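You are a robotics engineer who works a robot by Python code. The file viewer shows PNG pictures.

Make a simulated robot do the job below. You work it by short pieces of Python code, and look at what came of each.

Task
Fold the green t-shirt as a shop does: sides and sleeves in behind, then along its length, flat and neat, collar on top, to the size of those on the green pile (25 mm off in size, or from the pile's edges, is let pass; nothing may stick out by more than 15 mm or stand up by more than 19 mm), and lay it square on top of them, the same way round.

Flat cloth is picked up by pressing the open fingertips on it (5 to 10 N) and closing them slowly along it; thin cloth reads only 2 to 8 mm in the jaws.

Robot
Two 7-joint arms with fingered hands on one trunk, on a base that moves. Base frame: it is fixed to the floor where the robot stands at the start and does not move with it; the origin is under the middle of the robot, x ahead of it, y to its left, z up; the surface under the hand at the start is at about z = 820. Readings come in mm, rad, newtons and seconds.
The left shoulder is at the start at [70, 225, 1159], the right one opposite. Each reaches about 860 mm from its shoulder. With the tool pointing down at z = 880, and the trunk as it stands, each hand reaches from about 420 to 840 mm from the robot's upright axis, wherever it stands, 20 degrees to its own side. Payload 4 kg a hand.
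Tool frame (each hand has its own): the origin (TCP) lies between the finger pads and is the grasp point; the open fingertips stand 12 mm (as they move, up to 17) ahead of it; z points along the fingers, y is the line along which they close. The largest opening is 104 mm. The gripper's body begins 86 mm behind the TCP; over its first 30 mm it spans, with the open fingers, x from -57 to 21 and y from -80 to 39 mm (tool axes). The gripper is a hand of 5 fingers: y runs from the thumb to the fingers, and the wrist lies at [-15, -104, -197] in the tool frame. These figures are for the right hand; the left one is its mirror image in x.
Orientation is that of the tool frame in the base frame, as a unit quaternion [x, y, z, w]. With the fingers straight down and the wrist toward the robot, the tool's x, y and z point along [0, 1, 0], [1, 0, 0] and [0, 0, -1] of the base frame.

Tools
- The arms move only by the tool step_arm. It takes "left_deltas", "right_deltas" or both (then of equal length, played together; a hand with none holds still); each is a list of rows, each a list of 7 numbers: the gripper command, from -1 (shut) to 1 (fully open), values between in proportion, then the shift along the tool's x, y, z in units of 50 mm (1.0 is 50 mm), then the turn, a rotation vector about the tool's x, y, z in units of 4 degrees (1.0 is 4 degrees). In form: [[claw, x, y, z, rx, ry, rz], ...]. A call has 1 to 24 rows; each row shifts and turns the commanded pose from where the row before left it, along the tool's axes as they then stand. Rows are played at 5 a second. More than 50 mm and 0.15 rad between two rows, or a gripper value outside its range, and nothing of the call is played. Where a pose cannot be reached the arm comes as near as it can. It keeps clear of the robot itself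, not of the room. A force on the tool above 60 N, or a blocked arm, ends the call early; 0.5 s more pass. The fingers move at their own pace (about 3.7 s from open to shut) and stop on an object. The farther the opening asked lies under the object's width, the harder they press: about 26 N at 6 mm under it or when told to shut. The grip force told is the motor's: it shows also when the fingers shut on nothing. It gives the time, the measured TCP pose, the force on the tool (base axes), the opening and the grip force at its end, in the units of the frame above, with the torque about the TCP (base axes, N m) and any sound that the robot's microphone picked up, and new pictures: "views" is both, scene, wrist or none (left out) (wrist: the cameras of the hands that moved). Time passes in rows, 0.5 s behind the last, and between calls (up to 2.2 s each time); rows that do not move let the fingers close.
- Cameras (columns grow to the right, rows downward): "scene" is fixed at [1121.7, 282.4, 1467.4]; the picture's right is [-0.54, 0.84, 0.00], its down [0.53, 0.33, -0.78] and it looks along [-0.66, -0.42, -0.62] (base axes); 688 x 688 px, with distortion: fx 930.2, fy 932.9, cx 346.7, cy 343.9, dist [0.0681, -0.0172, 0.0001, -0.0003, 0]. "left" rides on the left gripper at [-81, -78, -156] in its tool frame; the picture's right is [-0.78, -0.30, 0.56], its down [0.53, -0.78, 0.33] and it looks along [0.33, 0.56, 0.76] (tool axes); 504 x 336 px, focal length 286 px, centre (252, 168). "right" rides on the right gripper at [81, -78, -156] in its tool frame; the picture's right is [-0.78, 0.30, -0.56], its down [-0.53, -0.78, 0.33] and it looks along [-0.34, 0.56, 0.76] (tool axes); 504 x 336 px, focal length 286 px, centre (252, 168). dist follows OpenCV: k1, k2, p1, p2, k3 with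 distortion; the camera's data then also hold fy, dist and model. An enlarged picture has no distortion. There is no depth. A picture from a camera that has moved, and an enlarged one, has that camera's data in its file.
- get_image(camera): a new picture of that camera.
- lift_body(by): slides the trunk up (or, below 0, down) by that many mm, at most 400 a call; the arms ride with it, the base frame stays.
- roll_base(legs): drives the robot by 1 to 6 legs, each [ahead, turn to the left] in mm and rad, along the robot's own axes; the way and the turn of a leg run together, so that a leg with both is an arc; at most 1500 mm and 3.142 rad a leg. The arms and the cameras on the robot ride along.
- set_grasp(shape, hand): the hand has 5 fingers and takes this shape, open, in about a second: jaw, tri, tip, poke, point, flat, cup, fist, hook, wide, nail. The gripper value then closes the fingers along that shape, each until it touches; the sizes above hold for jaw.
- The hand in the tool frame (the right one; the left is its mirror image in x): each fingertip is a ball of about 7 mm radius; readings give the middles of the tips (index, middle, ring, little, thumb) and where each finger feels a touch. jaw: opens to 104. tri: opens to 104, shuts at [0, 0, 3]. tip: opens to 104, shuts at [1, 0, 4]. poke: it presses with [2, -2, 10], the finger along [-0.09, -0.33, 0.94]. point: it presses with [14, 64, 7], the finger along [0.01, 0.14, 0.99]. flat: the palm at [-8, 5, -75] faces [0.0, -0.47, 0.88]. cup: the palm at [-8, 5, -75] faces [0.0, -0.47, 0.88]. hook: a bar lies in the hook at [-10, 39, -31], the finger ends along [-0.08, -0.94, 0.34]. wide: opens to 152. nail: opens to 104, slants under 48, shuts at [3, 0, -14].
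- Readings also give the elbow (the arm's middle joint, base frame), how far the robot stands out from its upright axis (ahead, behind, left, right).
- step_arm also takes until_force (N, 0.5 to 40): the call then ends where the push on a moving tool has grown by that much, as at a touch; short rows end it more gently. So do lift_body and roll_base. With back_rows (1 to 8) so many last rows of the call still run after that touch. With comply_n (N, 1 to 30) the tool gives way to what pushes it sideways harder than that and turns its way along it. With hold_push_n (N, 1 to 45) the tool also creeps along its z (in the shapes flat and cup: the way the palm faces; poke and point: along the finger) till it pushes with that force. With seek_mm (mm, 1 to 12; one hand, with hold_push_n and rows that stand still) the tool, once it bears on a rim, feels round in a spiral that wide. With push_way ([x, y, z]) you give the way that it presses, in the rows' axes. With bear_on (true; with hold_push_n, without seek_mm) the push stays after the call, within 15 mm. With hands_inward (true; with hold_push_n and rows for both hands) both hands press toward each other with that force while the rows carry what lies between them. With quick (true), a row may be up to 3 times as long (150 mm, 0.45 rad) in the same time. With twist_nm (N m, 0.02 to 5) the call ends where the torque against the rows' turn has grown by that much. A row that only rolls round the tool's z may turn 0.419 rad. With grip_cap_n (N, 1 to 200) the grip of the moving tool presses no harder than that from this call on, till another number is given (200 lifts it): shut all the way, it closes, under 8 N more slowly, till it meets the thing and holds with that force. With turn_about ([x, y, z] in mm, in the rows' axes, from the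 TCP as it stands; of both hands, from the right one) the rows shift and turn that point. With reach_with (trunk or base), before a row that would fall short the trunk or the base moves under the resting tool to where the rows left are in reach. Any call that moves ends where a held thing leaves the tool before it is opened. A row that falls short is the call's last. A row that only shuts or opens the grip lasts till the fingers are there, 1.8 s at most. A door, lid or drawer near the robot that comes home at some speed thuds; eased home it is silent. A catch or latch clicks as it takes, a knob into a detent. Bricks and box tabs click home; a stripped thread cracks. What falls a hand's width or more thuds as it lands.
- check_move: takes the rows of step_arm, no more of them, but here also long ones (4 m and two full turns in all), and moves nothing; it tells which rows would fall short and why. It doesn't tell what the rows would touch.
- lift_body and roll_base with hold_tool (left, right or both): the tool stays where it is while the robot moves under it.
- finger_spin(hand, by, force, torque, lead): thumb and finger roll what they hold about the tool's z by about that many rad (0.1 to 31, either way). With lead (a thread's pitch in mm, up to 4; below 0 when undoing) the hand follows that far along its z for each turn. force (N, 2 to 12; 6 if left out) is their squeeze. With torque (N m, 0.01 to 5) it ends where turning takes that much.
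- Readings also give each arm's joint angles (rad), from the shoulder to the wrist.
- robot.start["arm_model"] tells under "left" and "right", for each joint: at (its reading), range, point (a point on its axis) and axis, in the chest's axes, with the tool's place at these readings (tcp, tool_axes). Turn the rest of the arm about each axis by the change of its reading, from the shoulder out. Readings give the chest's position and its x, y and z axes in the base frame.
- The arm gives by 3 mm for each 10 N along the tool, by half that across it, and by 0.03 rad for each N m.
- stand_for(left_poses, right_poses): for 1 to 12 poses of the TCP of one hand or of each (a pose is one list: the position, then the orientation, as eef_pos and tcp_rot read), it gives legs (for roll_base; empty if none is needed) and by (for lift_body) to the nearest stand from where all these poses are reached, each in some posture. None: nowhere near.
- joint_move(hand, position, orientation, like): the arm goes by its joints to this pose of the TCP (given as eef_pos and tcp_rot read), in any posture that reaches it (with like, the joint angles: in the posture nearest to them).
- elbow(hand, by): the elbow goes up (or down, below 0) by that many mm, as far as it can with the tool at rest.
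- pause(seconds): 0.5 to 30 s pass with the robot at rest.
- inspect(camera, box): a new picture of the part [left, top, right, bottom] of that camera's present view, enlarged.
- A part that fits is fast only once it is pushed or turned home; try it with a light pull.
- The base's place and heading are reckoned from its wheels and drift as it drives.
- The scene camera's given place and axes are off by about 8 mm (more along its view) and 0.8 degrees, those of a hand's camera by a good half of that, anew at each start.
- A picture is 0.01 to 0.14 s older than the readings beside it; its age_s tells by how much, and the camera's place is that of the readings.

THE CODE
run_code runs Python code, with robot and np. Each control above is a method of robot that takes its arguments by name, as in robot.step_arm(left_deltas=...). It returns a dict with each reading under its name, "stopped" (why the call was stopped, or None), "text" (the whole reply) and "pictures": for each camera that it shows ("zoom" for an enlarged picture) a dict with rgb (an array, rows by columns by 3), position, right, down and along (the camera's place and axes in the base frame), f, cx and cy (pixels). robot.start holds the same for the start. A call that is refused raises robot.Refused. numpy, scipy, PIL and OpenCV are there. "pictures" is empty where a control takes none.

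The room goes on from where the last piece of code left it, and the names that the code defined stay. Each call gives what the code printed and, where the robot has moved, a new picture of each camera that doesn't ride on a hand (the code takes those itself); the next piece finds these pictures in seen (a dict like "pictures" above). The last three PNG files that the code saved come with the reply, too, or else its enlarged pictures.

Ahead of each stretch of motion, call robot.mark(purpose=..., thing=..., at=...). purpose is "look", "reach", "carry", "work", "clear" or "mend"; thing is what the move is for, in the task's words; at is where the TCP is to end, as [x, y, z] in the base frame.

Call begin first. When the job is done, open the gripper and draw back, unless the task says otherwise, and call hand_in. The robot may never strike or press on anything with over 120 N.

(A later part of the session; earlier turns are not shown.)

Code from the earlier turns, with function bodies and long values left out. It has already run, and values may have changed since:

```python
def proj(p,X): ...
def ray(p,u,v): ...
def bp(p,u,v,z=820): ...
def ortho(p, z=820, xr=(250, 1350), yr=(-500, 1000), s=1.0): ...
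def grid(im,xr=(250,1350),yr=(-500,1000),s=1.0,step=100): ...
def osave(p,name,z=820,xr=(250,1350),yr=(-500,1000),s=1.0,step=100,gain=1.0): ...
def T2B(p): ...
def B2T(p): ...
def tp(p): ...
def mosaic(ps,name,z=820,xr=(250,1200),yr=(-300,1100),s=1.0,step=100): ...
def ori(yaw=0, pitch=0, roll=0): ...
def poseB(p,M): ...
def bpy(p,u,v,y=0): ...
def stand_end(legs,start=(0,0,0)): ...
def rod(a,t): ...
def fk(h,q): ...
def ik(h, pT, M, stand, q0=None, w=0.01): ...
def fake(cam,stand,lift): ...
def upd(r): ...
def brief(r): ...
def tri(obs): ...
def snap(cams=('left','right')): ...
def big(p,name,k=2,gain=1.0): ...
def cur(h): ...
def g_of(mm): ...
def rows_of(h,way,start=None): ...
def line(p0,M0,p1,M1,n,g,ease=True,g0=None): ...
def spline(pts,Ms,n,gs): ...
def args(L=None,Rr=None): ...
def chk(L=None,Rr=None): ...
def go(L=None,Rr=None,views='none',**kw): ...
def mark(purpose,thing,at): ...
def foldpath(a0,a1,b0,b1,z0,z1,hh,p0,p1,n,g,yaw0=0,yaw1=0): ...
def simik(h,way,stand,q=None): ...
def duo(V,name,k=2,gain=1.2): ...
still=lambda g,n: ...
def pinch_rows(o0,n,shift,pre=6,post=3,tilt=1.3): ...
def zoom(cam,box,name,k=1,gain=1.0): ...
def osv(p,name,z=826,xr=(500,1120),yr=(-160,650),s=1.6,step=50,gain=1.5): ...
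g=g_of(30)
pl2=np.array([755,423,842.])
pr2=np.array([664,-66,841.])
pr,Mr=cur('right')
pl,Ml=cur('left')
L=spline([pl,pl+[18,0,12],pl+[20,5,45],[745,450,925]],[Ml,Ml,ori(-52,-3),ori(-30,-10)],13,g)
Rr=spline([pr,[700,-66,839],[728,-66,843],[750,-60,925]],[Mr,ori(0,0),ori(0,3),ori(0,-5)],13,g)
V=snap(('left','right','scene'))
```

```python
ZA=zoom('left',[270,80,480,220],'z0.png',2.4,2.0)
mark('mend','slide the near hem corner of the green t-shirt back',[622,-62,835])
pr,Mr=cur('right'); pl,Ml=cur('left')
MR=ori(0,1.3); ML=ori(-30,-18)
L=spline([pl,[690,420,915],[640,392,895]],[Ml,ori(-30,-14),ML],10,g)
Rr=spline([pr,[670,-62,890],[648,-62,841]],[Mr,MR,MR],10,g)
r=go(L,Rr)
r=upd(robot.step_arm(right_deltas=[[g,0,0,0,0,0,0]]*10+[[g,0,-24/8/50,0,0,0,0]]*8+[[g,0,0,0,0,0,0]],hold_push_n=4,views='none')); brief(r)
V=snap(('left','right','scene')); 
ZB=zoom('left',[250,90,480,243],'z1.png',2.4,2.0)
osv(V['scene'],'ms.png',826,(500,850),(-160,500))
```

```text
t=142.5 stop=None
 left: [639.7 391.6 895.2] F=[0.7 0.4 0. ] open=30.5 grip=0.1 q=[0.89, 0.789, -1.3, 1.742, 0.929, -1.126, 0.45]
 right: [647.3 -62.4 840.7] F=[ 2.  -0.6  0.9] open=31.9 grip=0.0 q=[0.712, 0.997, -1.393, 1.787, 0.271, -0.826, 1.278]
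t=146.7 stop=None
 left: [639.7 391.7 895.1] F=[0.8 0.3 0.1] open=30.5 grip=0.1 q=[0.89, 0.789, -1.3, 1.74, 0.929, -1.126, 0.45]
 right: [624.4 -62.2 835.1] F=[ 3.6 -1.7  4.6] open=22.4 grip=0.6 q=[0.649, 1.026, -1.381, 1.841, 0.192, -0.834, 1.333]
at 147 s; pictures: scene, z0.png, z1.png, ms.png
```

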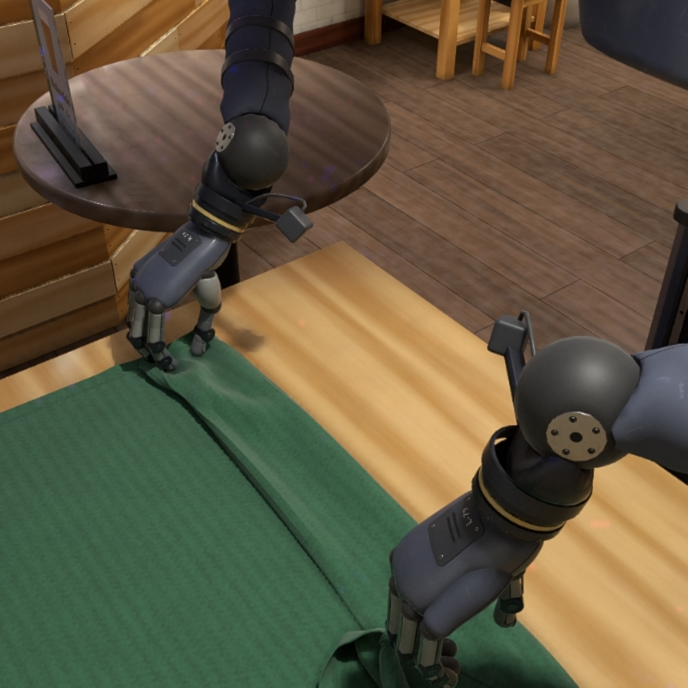

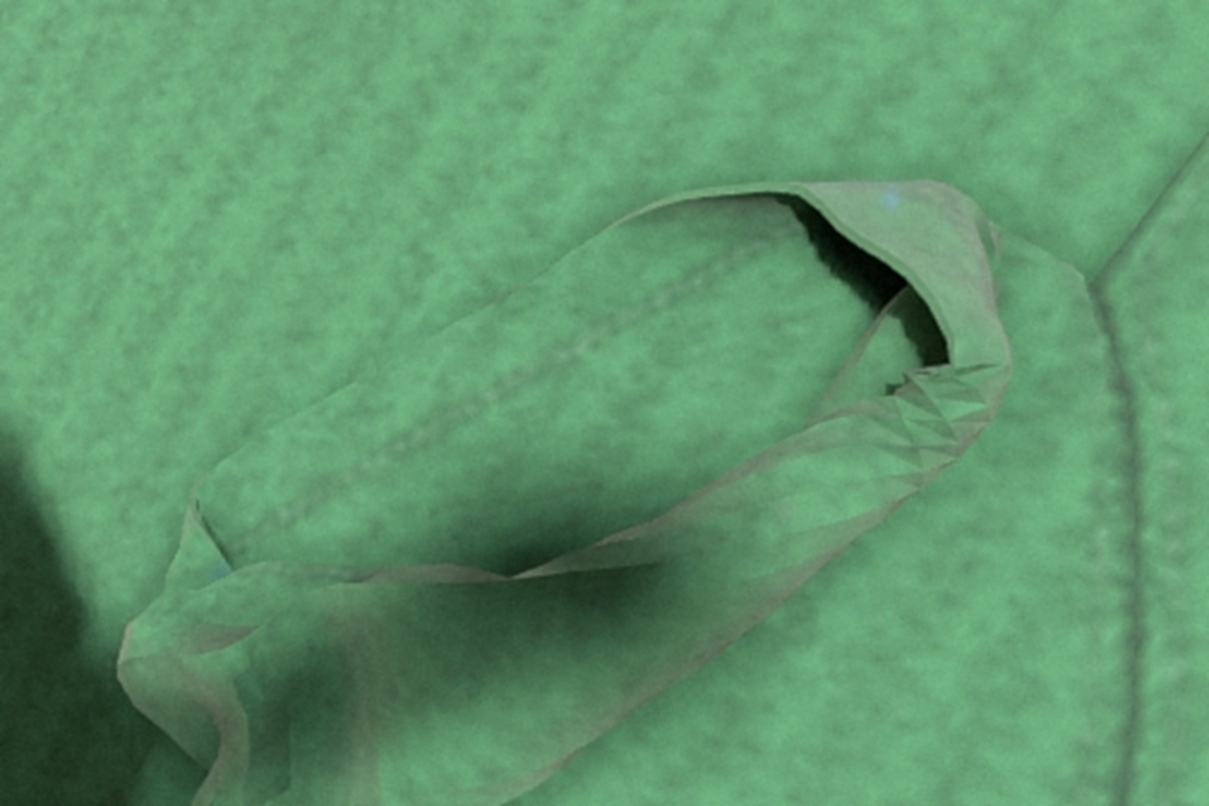

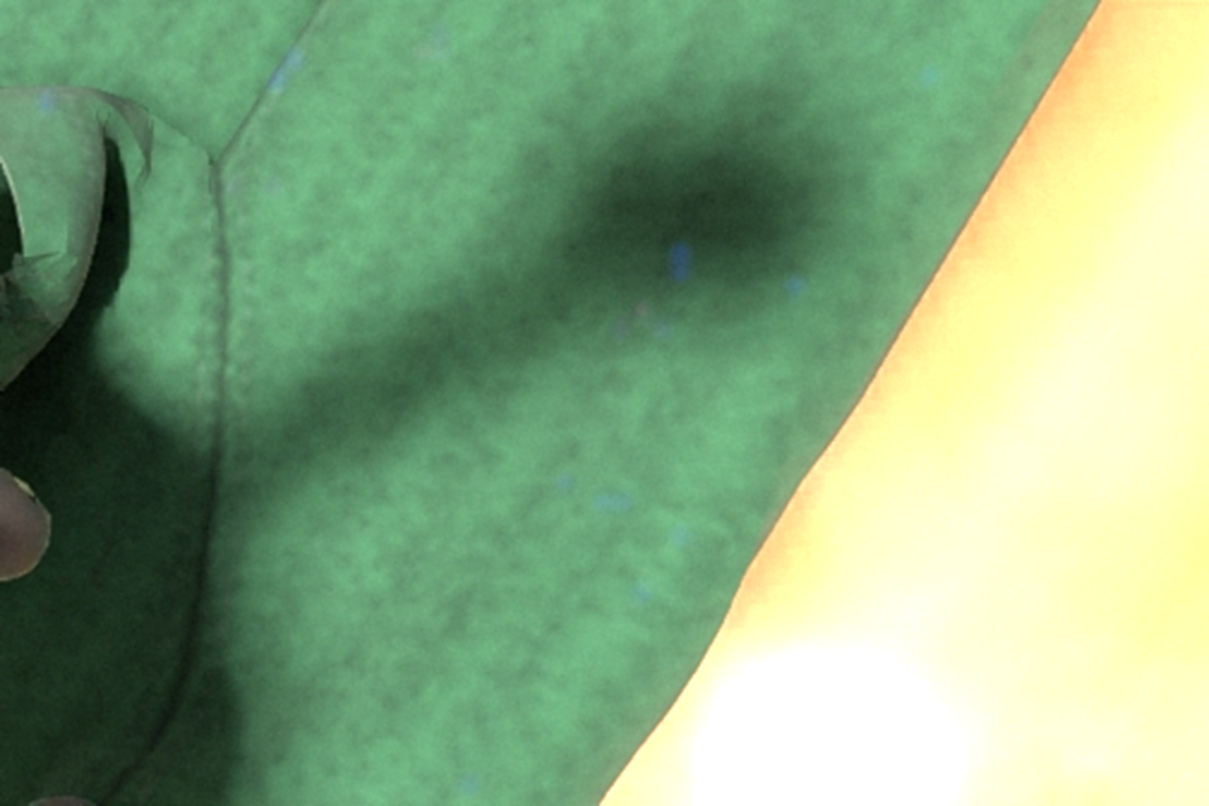

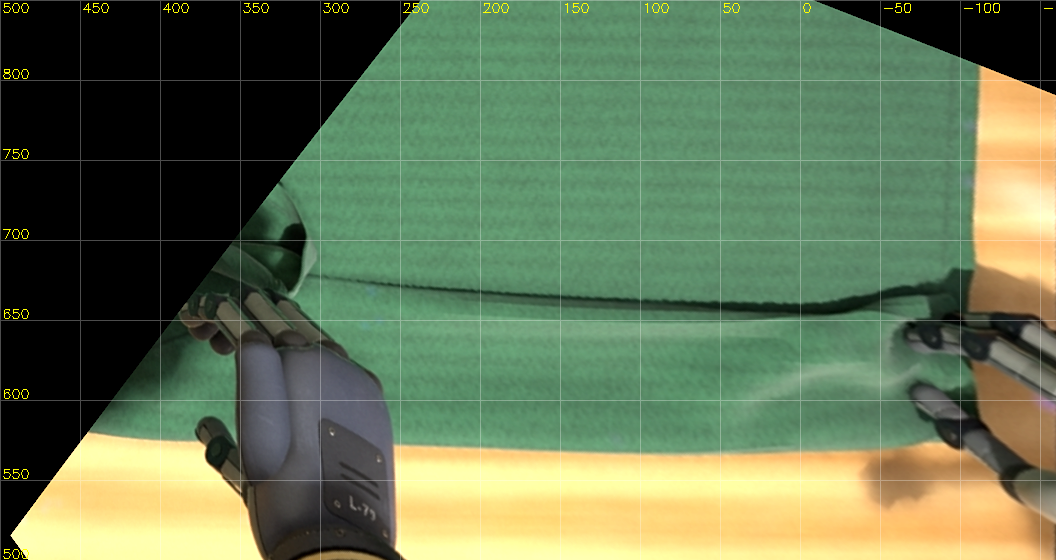

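```python
print(tri([(ZA,948/2.4,365/2.4),(ZB,20/2.4,255/2.4)]))
ZC=zoom('left',[130,70,330,270],'z1.png',2.8,2.0)
ZS=zoom('scene',[310,600,398,688],'z2.png',1.2,2.0)
osv(snap(('left',))['left'],'ml.png',845,(550,850),(250,500),3)
```

```text
(array([683.2, 345.9, 865. ]), [0.0, 0.0])
at 147 s; pictures: z1.png, z2.png, ml.png
```

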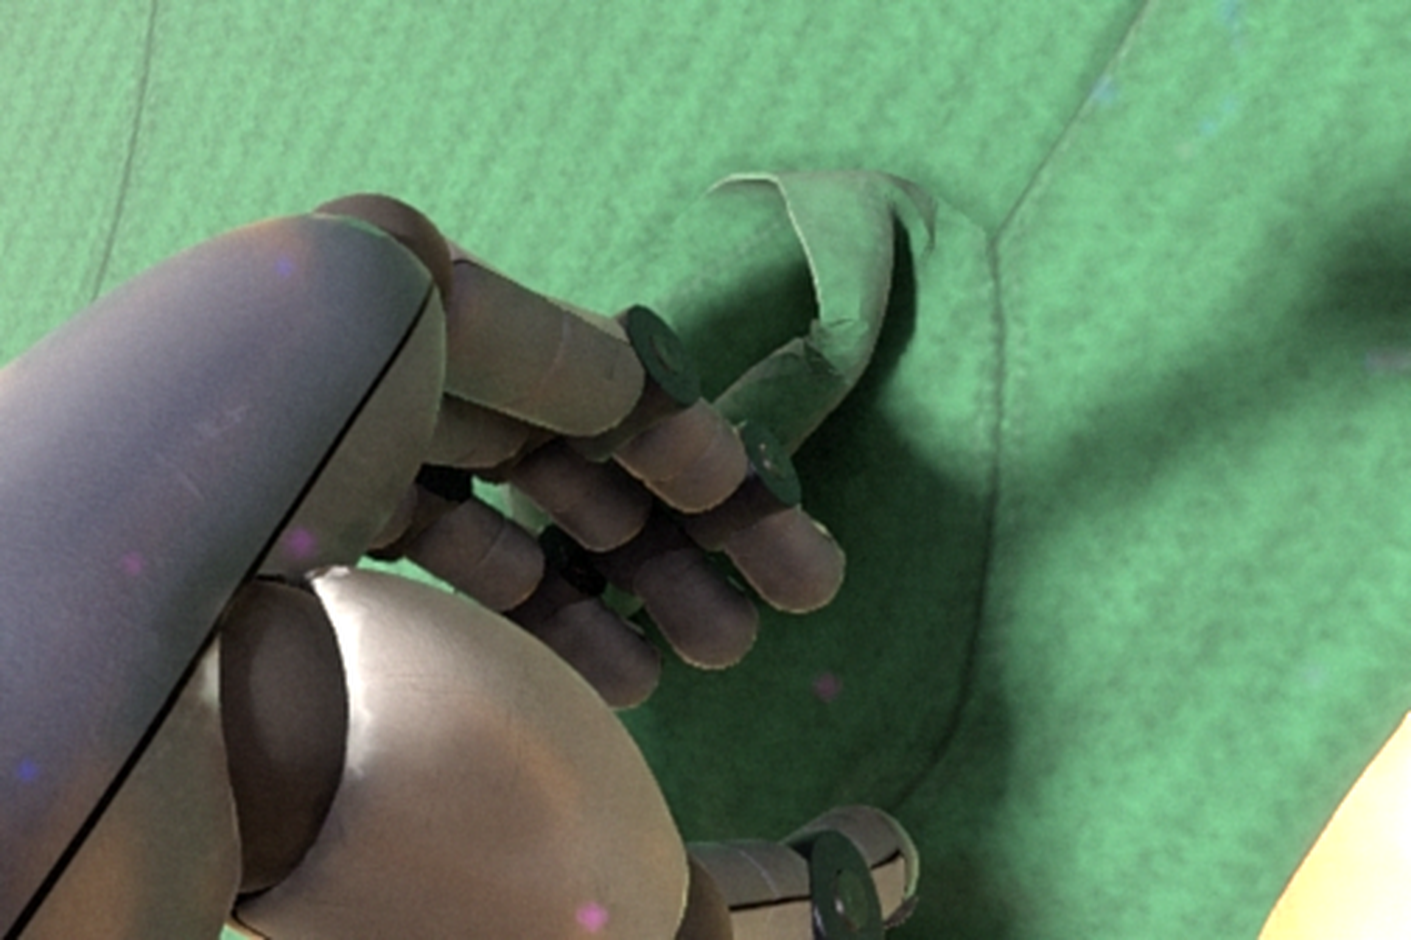

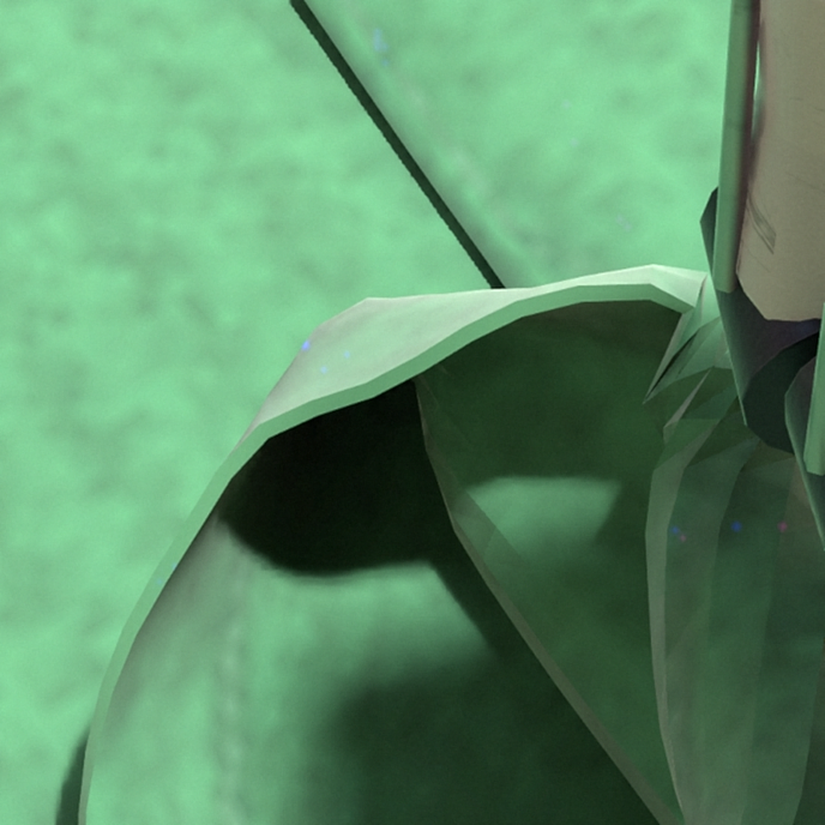

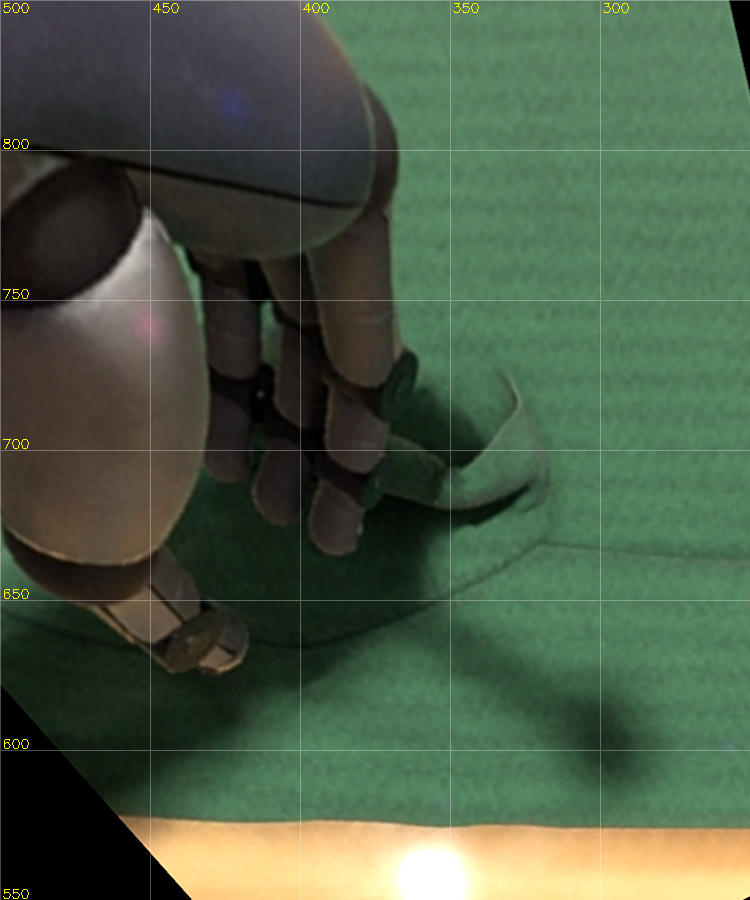

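```python
mark('mend','lay the near cuff of the green t-shirt flat',[684,347,838])
def by_thumb(T,M,o): return np.asarray(T,float)-M@np.array([0,-(o/2+8),2.9])
pr,Mr=cur('right'); pl,Ml=cur('left')
T=np.array([640,372,831.5]); M0=ori(-30,28)
L=spline([pl,by_thumb(T+[-8,5,28],ori(-30,15),15),by_thumb(T+[0,0,5],M0,15)],[Ml,ori(-30,15),M0],12,g_of(15))+line(by_thumb(T+[0,0,5],M0,15),M0,by_thumb(T,M0,15),M0,3,g_of(15))
Rr=spline([pr,pr+[0,0,40],[680,-60,940]],[Mr,Mr,ori(0,0)],15,g_of(24))
chk(L,Rr)
r=go(L,Rr)
zoom('scene',[300,548,440,688],'z0.png',1.1,2.0)
os_=np.linspace(15,86,19)[1:]
L=[]
for o in os_:
    pit=np.interp(o,[15,40,65,86],[28,22,11,2.5]); M=ori(-30,pit); L.append((by_thumb(T,M,o),M,g_of(o)))
L+=L[-1:]
r=go(L); print(r['left_fingertips'])
zoom('scene',[260,548,400,688],'z1.png',1.1,2.0)
V=snap(('left',)); big(V['left'],'l.png',2.4,1.8)
```

```text
every row is in reach
left fingertips at the last pose, as now bent (base frame): [[745.0, 101.0, 848.0], [758.0, 112.0, 848.0], [771.0, 124.0, 852.0], [779.0, 137.0, 863.0], [724.0, 136.0, 828.0]]
right fingertips at the last pose, as now bent (base frame): [[637.0, -290.0, 935.0], [631.0, -306.0, 934.0], [621.0, -320.0, 938.0], [617.0, -335.0, 950.0], [603.0, -283.0, 936.0]]
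t=150.3 stop=None
 left: [649.7 365.9 841.7] F=[-1.5  2.6  3.8] open=15.6 grip=0.0 q=[0.143, 0.759, -0.824, 1.716, -0.239, -0.227, 0.941]
 right: [679.  -60.7 938. ] F=[ 0.7 -2.  -0.8] open=22.3 grip=0.0 q=[0.906, 1.051, -1.332, 1.895, 0.581, -0.974, 1.084]
t=154.6 stop=None
 left: [683.1 346.7 836.6] F=[-0.9 -0.2  2.4] open=85.8 grip=0.1 q=[0.787, 0.724, -1.396, 1.609, 0.532, -0.648, 0.679]
 right: [679.5 -60.6 938.1] F=[ 2.2 -1.6 -0.2] open=22.3 grip=0.0 q=[0.906, 1.051, -1.332, 1.894, 0.581, -0.974, 1.084]
[[-6.1, 49.7, 3.8], [11.1, 50.3, 3.4], [27.1, 51.2, -0.3], [42.7, 50.1, -15.6], [-0.2, -53.5, 1.9]]
at 155 s; pictures: scene, z0.png, z1.png, l.png
```

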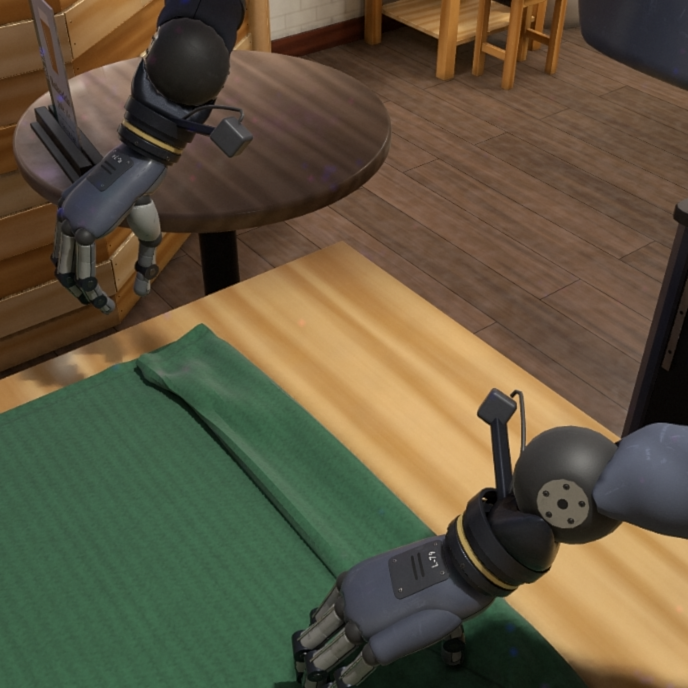

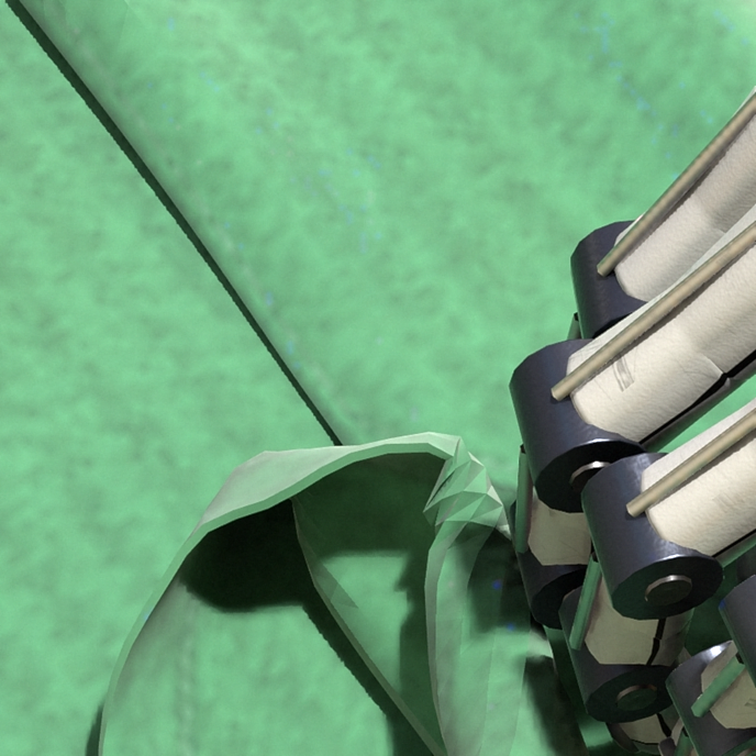

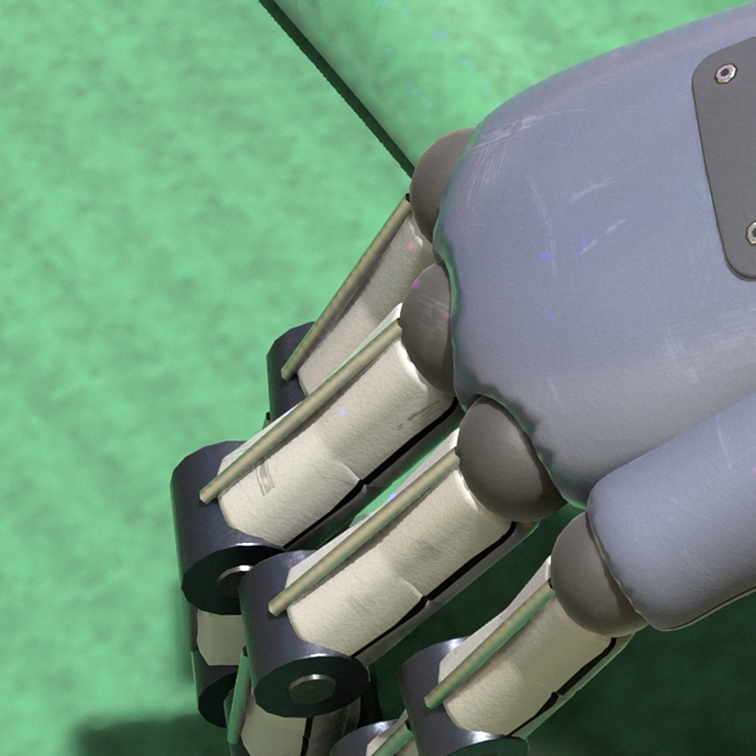

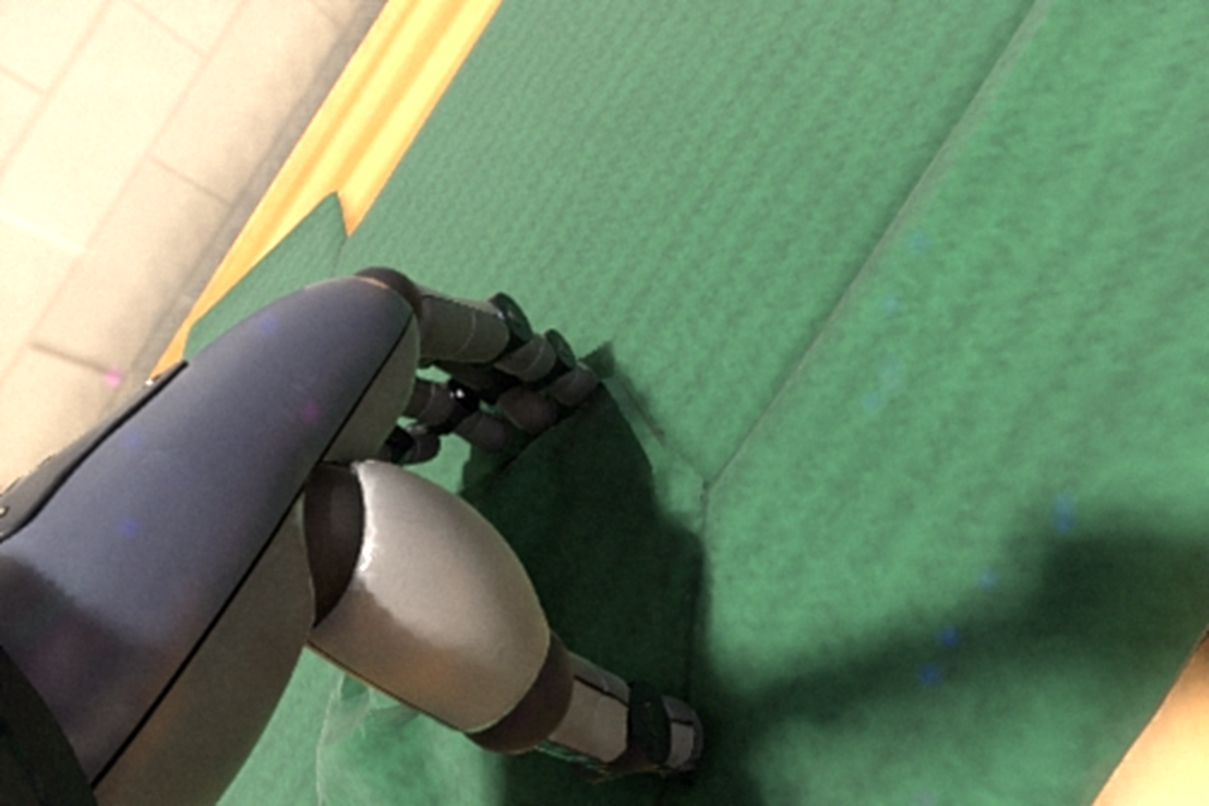

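```python
mark('clear','near sleeve of the green t-shirt',[720,450,960])
pl,Ml=cur('left')
L=spline([pl,pl+[0,0,40],[705,420,935],[720,465,960]],[Ml,Ml,ori(-15,-8),ori(0,-15)],13,[g_of(86),g_of(84),g_of(50),g_of(27)])
r=go(L)
V=snap(('left','scene')); big(V['left'],'l.png',2.4,1.8)
ZA=zoom('left',[240,110,480,270],'z0.png',2.4,2.0)
osv(V['left'],'ml.png',828,(540,850),(250,650),3,50,2.0)
```

```text
t=157.7 stop=None
 left: [719.8 464.9 958.9] F=[-0.1 -0.1 -1.7] open=26.9 grip=0.1 q=[1.056, 0.848, -1.274, 1.614, 0.958, -1.206, 0.801]
 right: [679.7 -60.7 937.8] F=[ 2.2 -1.3 -0.5] open=22.3 grip=0.0 q=[0.908, 1.051, -1.33, 1.895, 0.583, -0.976, 1.084]
at 158 s; pictures: scene, l.png, z0.png, ml.png
```

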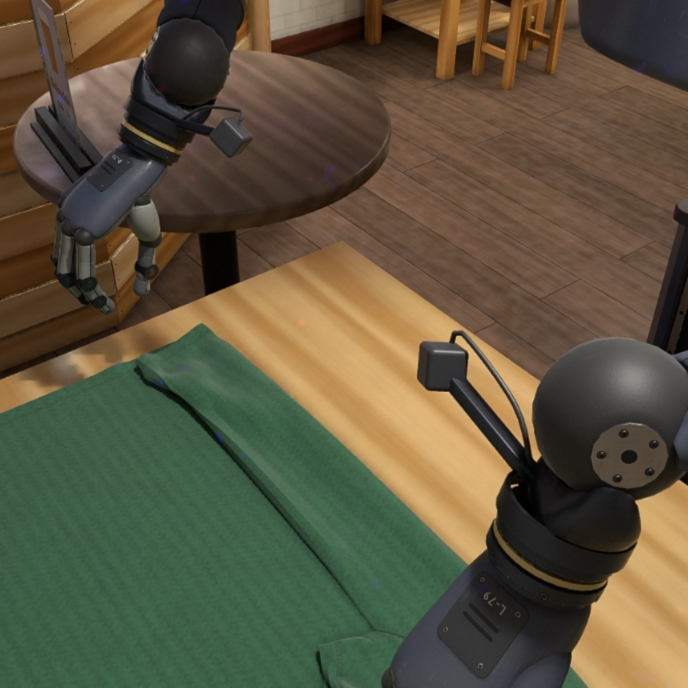

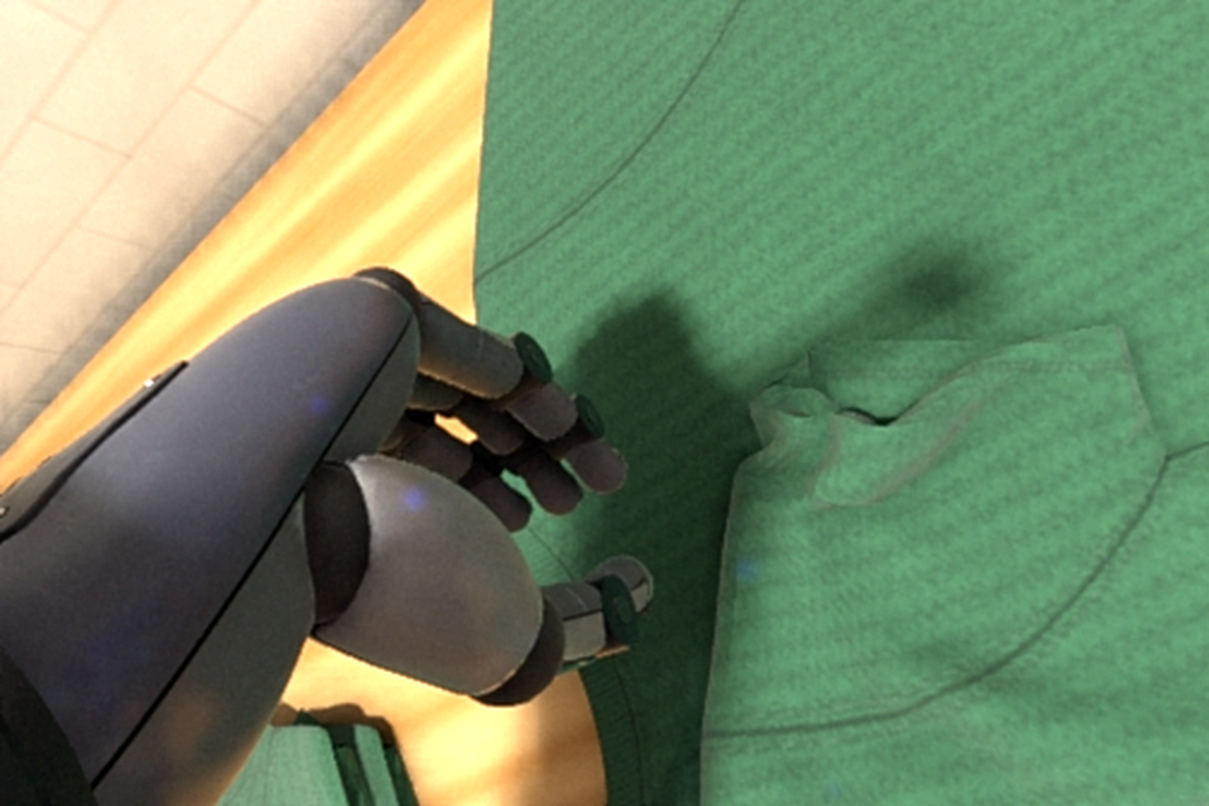

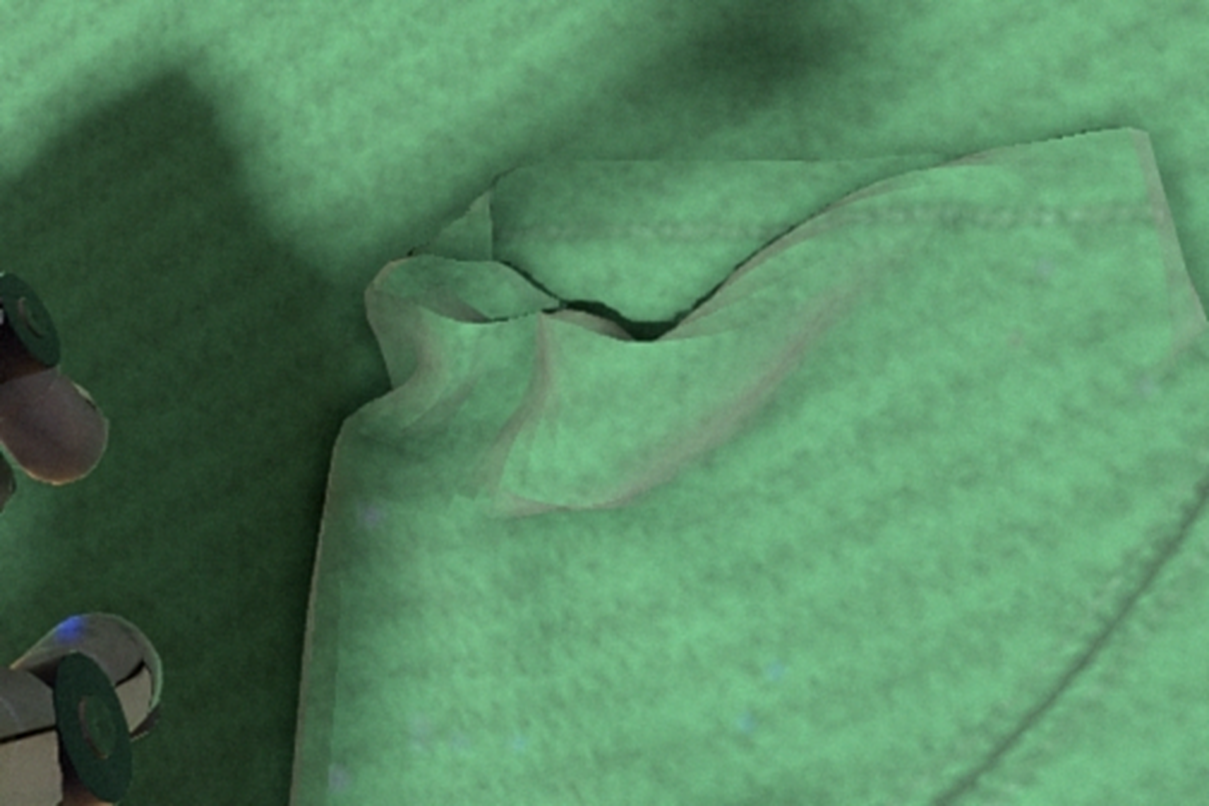

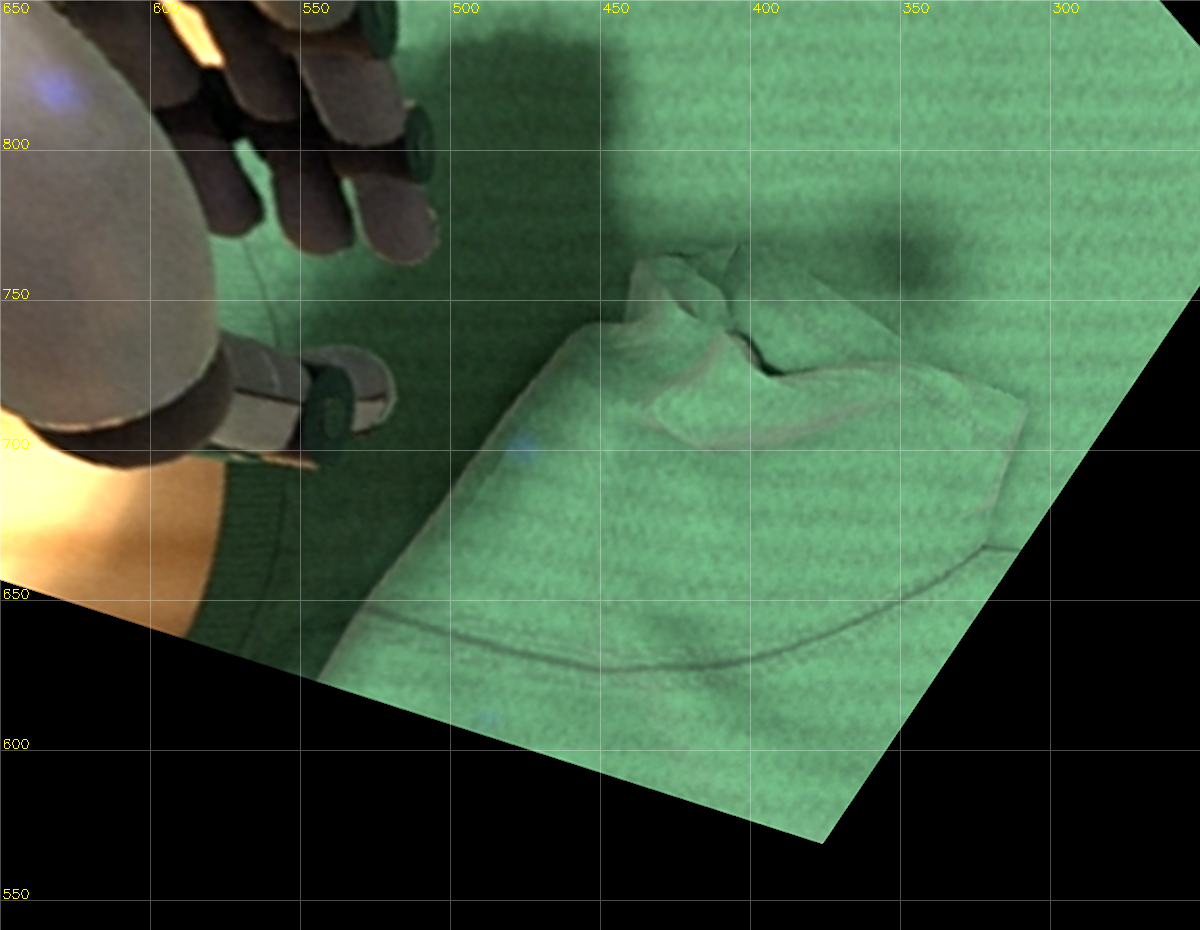

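```python
mark('mend','smooth the near sleeve tip of the green t-shirt',[722,408,837])
pl,Ml=cur('left')
YW=-14; T=np.array([668,421,831.5]); M0=ori(YW,16)
L=spline([pl,by_thumb(T+[0,8,45],ori(-8,6),15),by_thumb(T+[0,0,5],M0,15)],[Ml,ori(-8,6),M0],9,g_of(15))+line(by_thumb(T+[0,0,5],M0,15),M0,by_thumb(T,M0,15),M0,3,g_of(15))
r=go(L)
L=[]
for o in np.linspace(15,102,22)[1:]:
    pit=np.interp(o,[15,40,70,102],[16,9,6,3.5]); M=ori(YW,pit); L.append((by_thumb(T,M,o),M,g_of(o)))
L+=L[-1:]
r=go(L)
V=snap(('left',)); big(V['left'],'l0.png',2,1.8)
mark('clear','near sleeve of the green t-shirt',[760,470,970])
pl,Ml=cur('left')
L=spline([pl,pl+[0,0,40],[745,450,935],[760,470,970]],[Ml,Ml,ori(-5,-8),ori(0,-15)],12,[g_of(102),g_of(98),g_of(60),g_of(36)])
r=go(L)
V=snap(('left','scene')); big(V['left'],'l.png',2.4,1.8)
ZB=zoom('left',[240,110,480,270],'z0.png',2.4,2.0)
```

```text
t=160.6 stop=None
 left: [682.1 417.7 839.6] F=[-2.3  0.4  3.4] open=16.3 grip=0.1 q=[0.545, 0.876, -1.25, 1.716, -0.129, -0.604, 1.309]
 right: [679.4 -60.6 938. ] F=[ 2.3 -0.7 -0.5] open=22.3 grip=0.0 q=[0.906, 1.051, -1.332, 1.895, 0.581, -0.976, 1.084]
t=165.5 stop=None
 left: [724.8 407.  837.2] F=[0.2 0.8 0.9] open=102.1 grip=0.1 q=[0.85, 0.754, -1.447, 1.522, 0.412, -0.674, 0.998]
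 right: [679.5 -60.6 938.1] F=[ 1.3 -0.3 -0.2] open=22.3 grip=0.0 q=[0.904, 1.049, -1.332, 1.892, 0.579, -0.972, 1.084]
t=168.3 stop=None
 left: [760.  470.1 970.3] F=[-1.6 -1.1 -1.2] open=37.7 grip=0.0 q=[1.187, 0.785, -1.382, 1.438, 1.066, -1.145, 0.717]
 right: [679.7 -60.5 937.9] F=[ 1.4 -1.  -0.7] open=22.3 grip=0.2 q=[0.906, 1.051, -1.332, 1.895, 0.581, -0.974, 1.084]
at 168 s; pictures: scene, l0.png, l.png, z0.png
```

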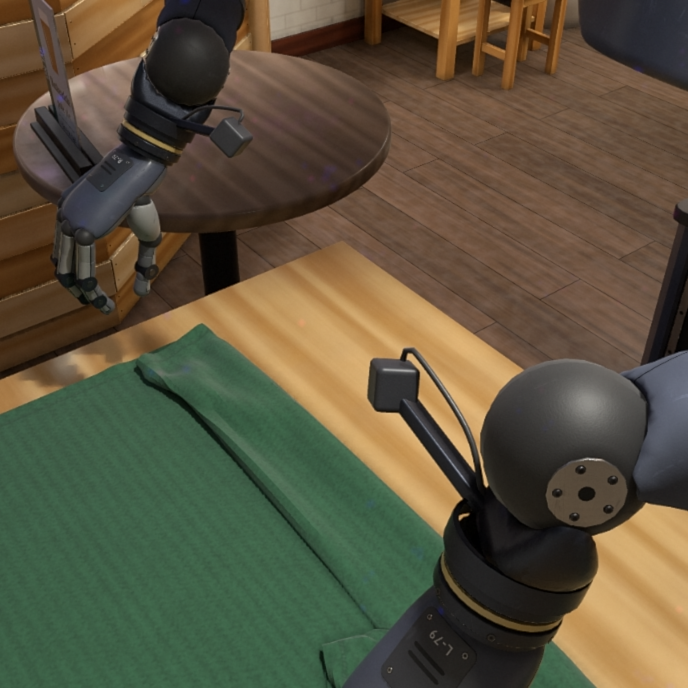

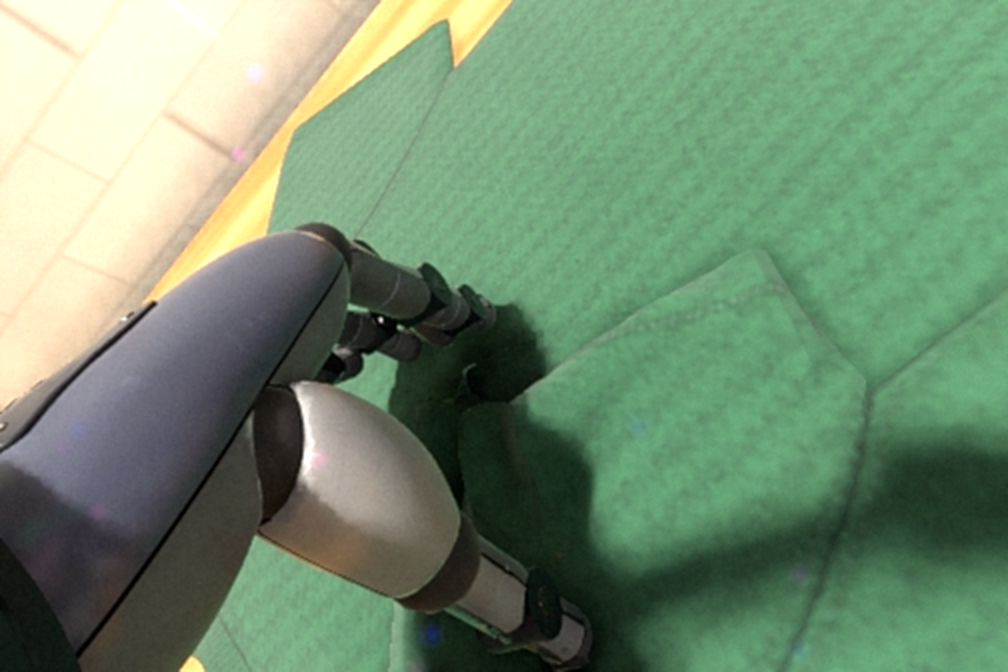

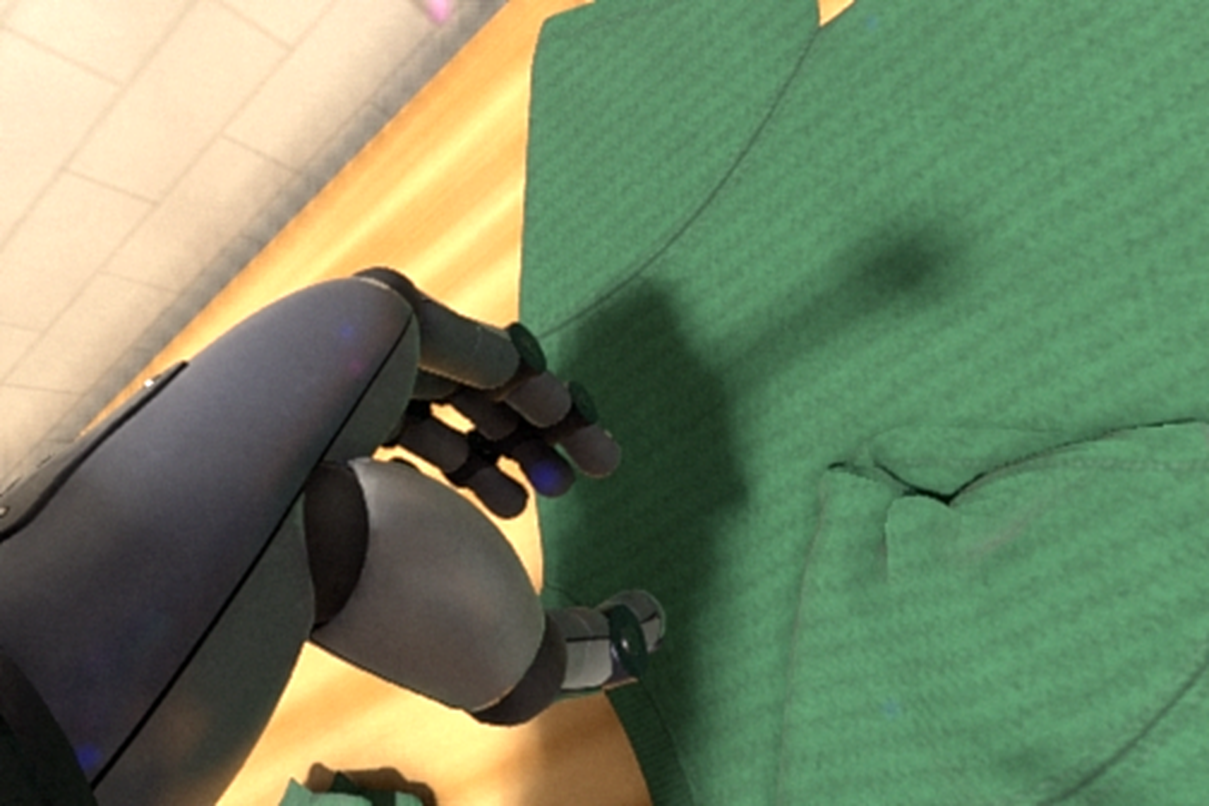

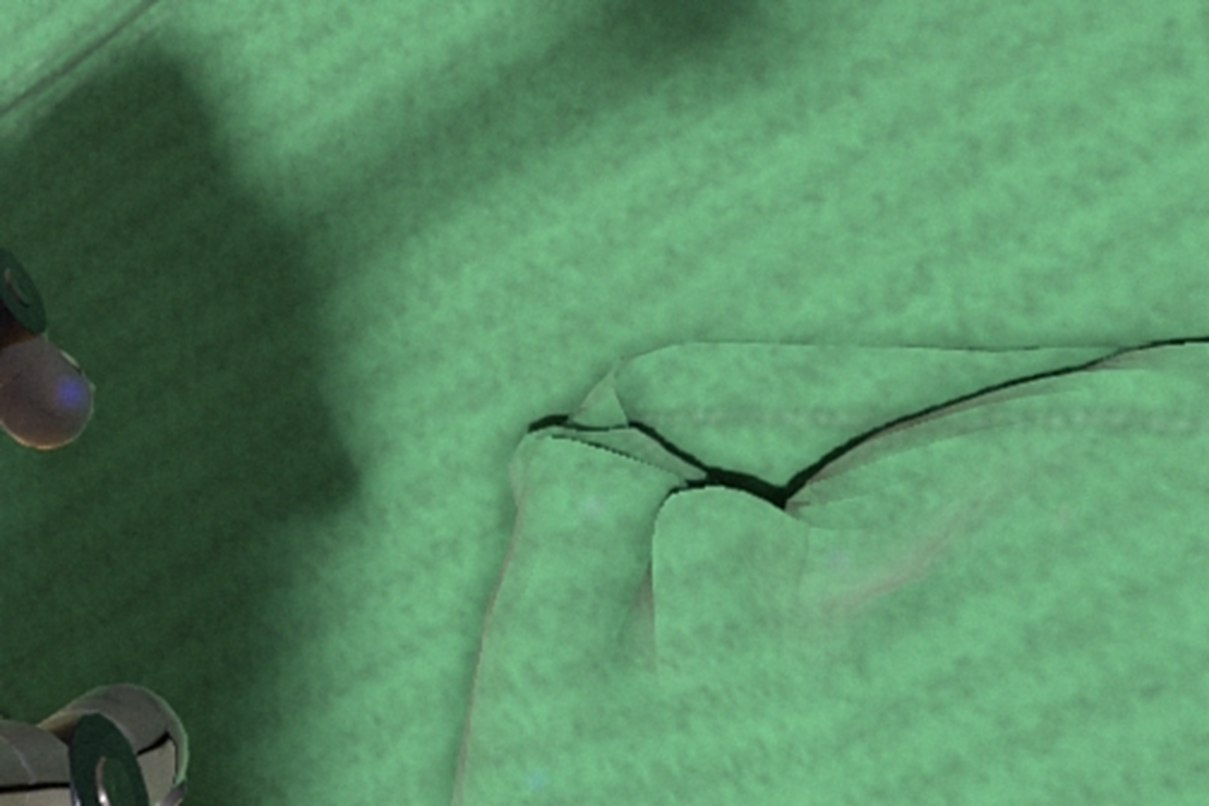

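```python
mark('reach','far sleeve and hem corner of the green t-shirt',[1056,448,840])
VP=snap(('left','right'))
r=upd(robot.roll_base(legs=[[175,0]])); r=upd(robot.lift_body(by=-35)); brief(r); print(B2T(r['chest position']),r['robot x, y, heading'])
V=snap(('left','right','scene')); duo(V,'duo.png',1.9,1.4)
osv(V['left'],'ml.png',822,(800,1200),(200,650),2.5); osv(V['right'],'mr.png',822,(750,1150),(-200,250),2.5)
big(VP['left'],'l0.png',2,1.2)
```

```text
t=171.3 stop=None
 left: [932.2 470.  935.3] F=[1.1 0.4 0.4] open=34.7 grip=0.1 q=[1.183, 0.785, -1.379, 1.442, 1.065, -1.145, 0.717]
 right: [853.1 -60.9 903.5] F=[0.2 0.6 0.4] open=22.3 grip=0.0 q=[0.904, 1.051, -1.328, 1.897, 0.581, -0.977, 1.084]
[ 323.24  211.83 1284.3 ] [377.8, 89.0, -0.349]
at 171 s; pictures: scene, ml.png, mr.png, l0.png
```

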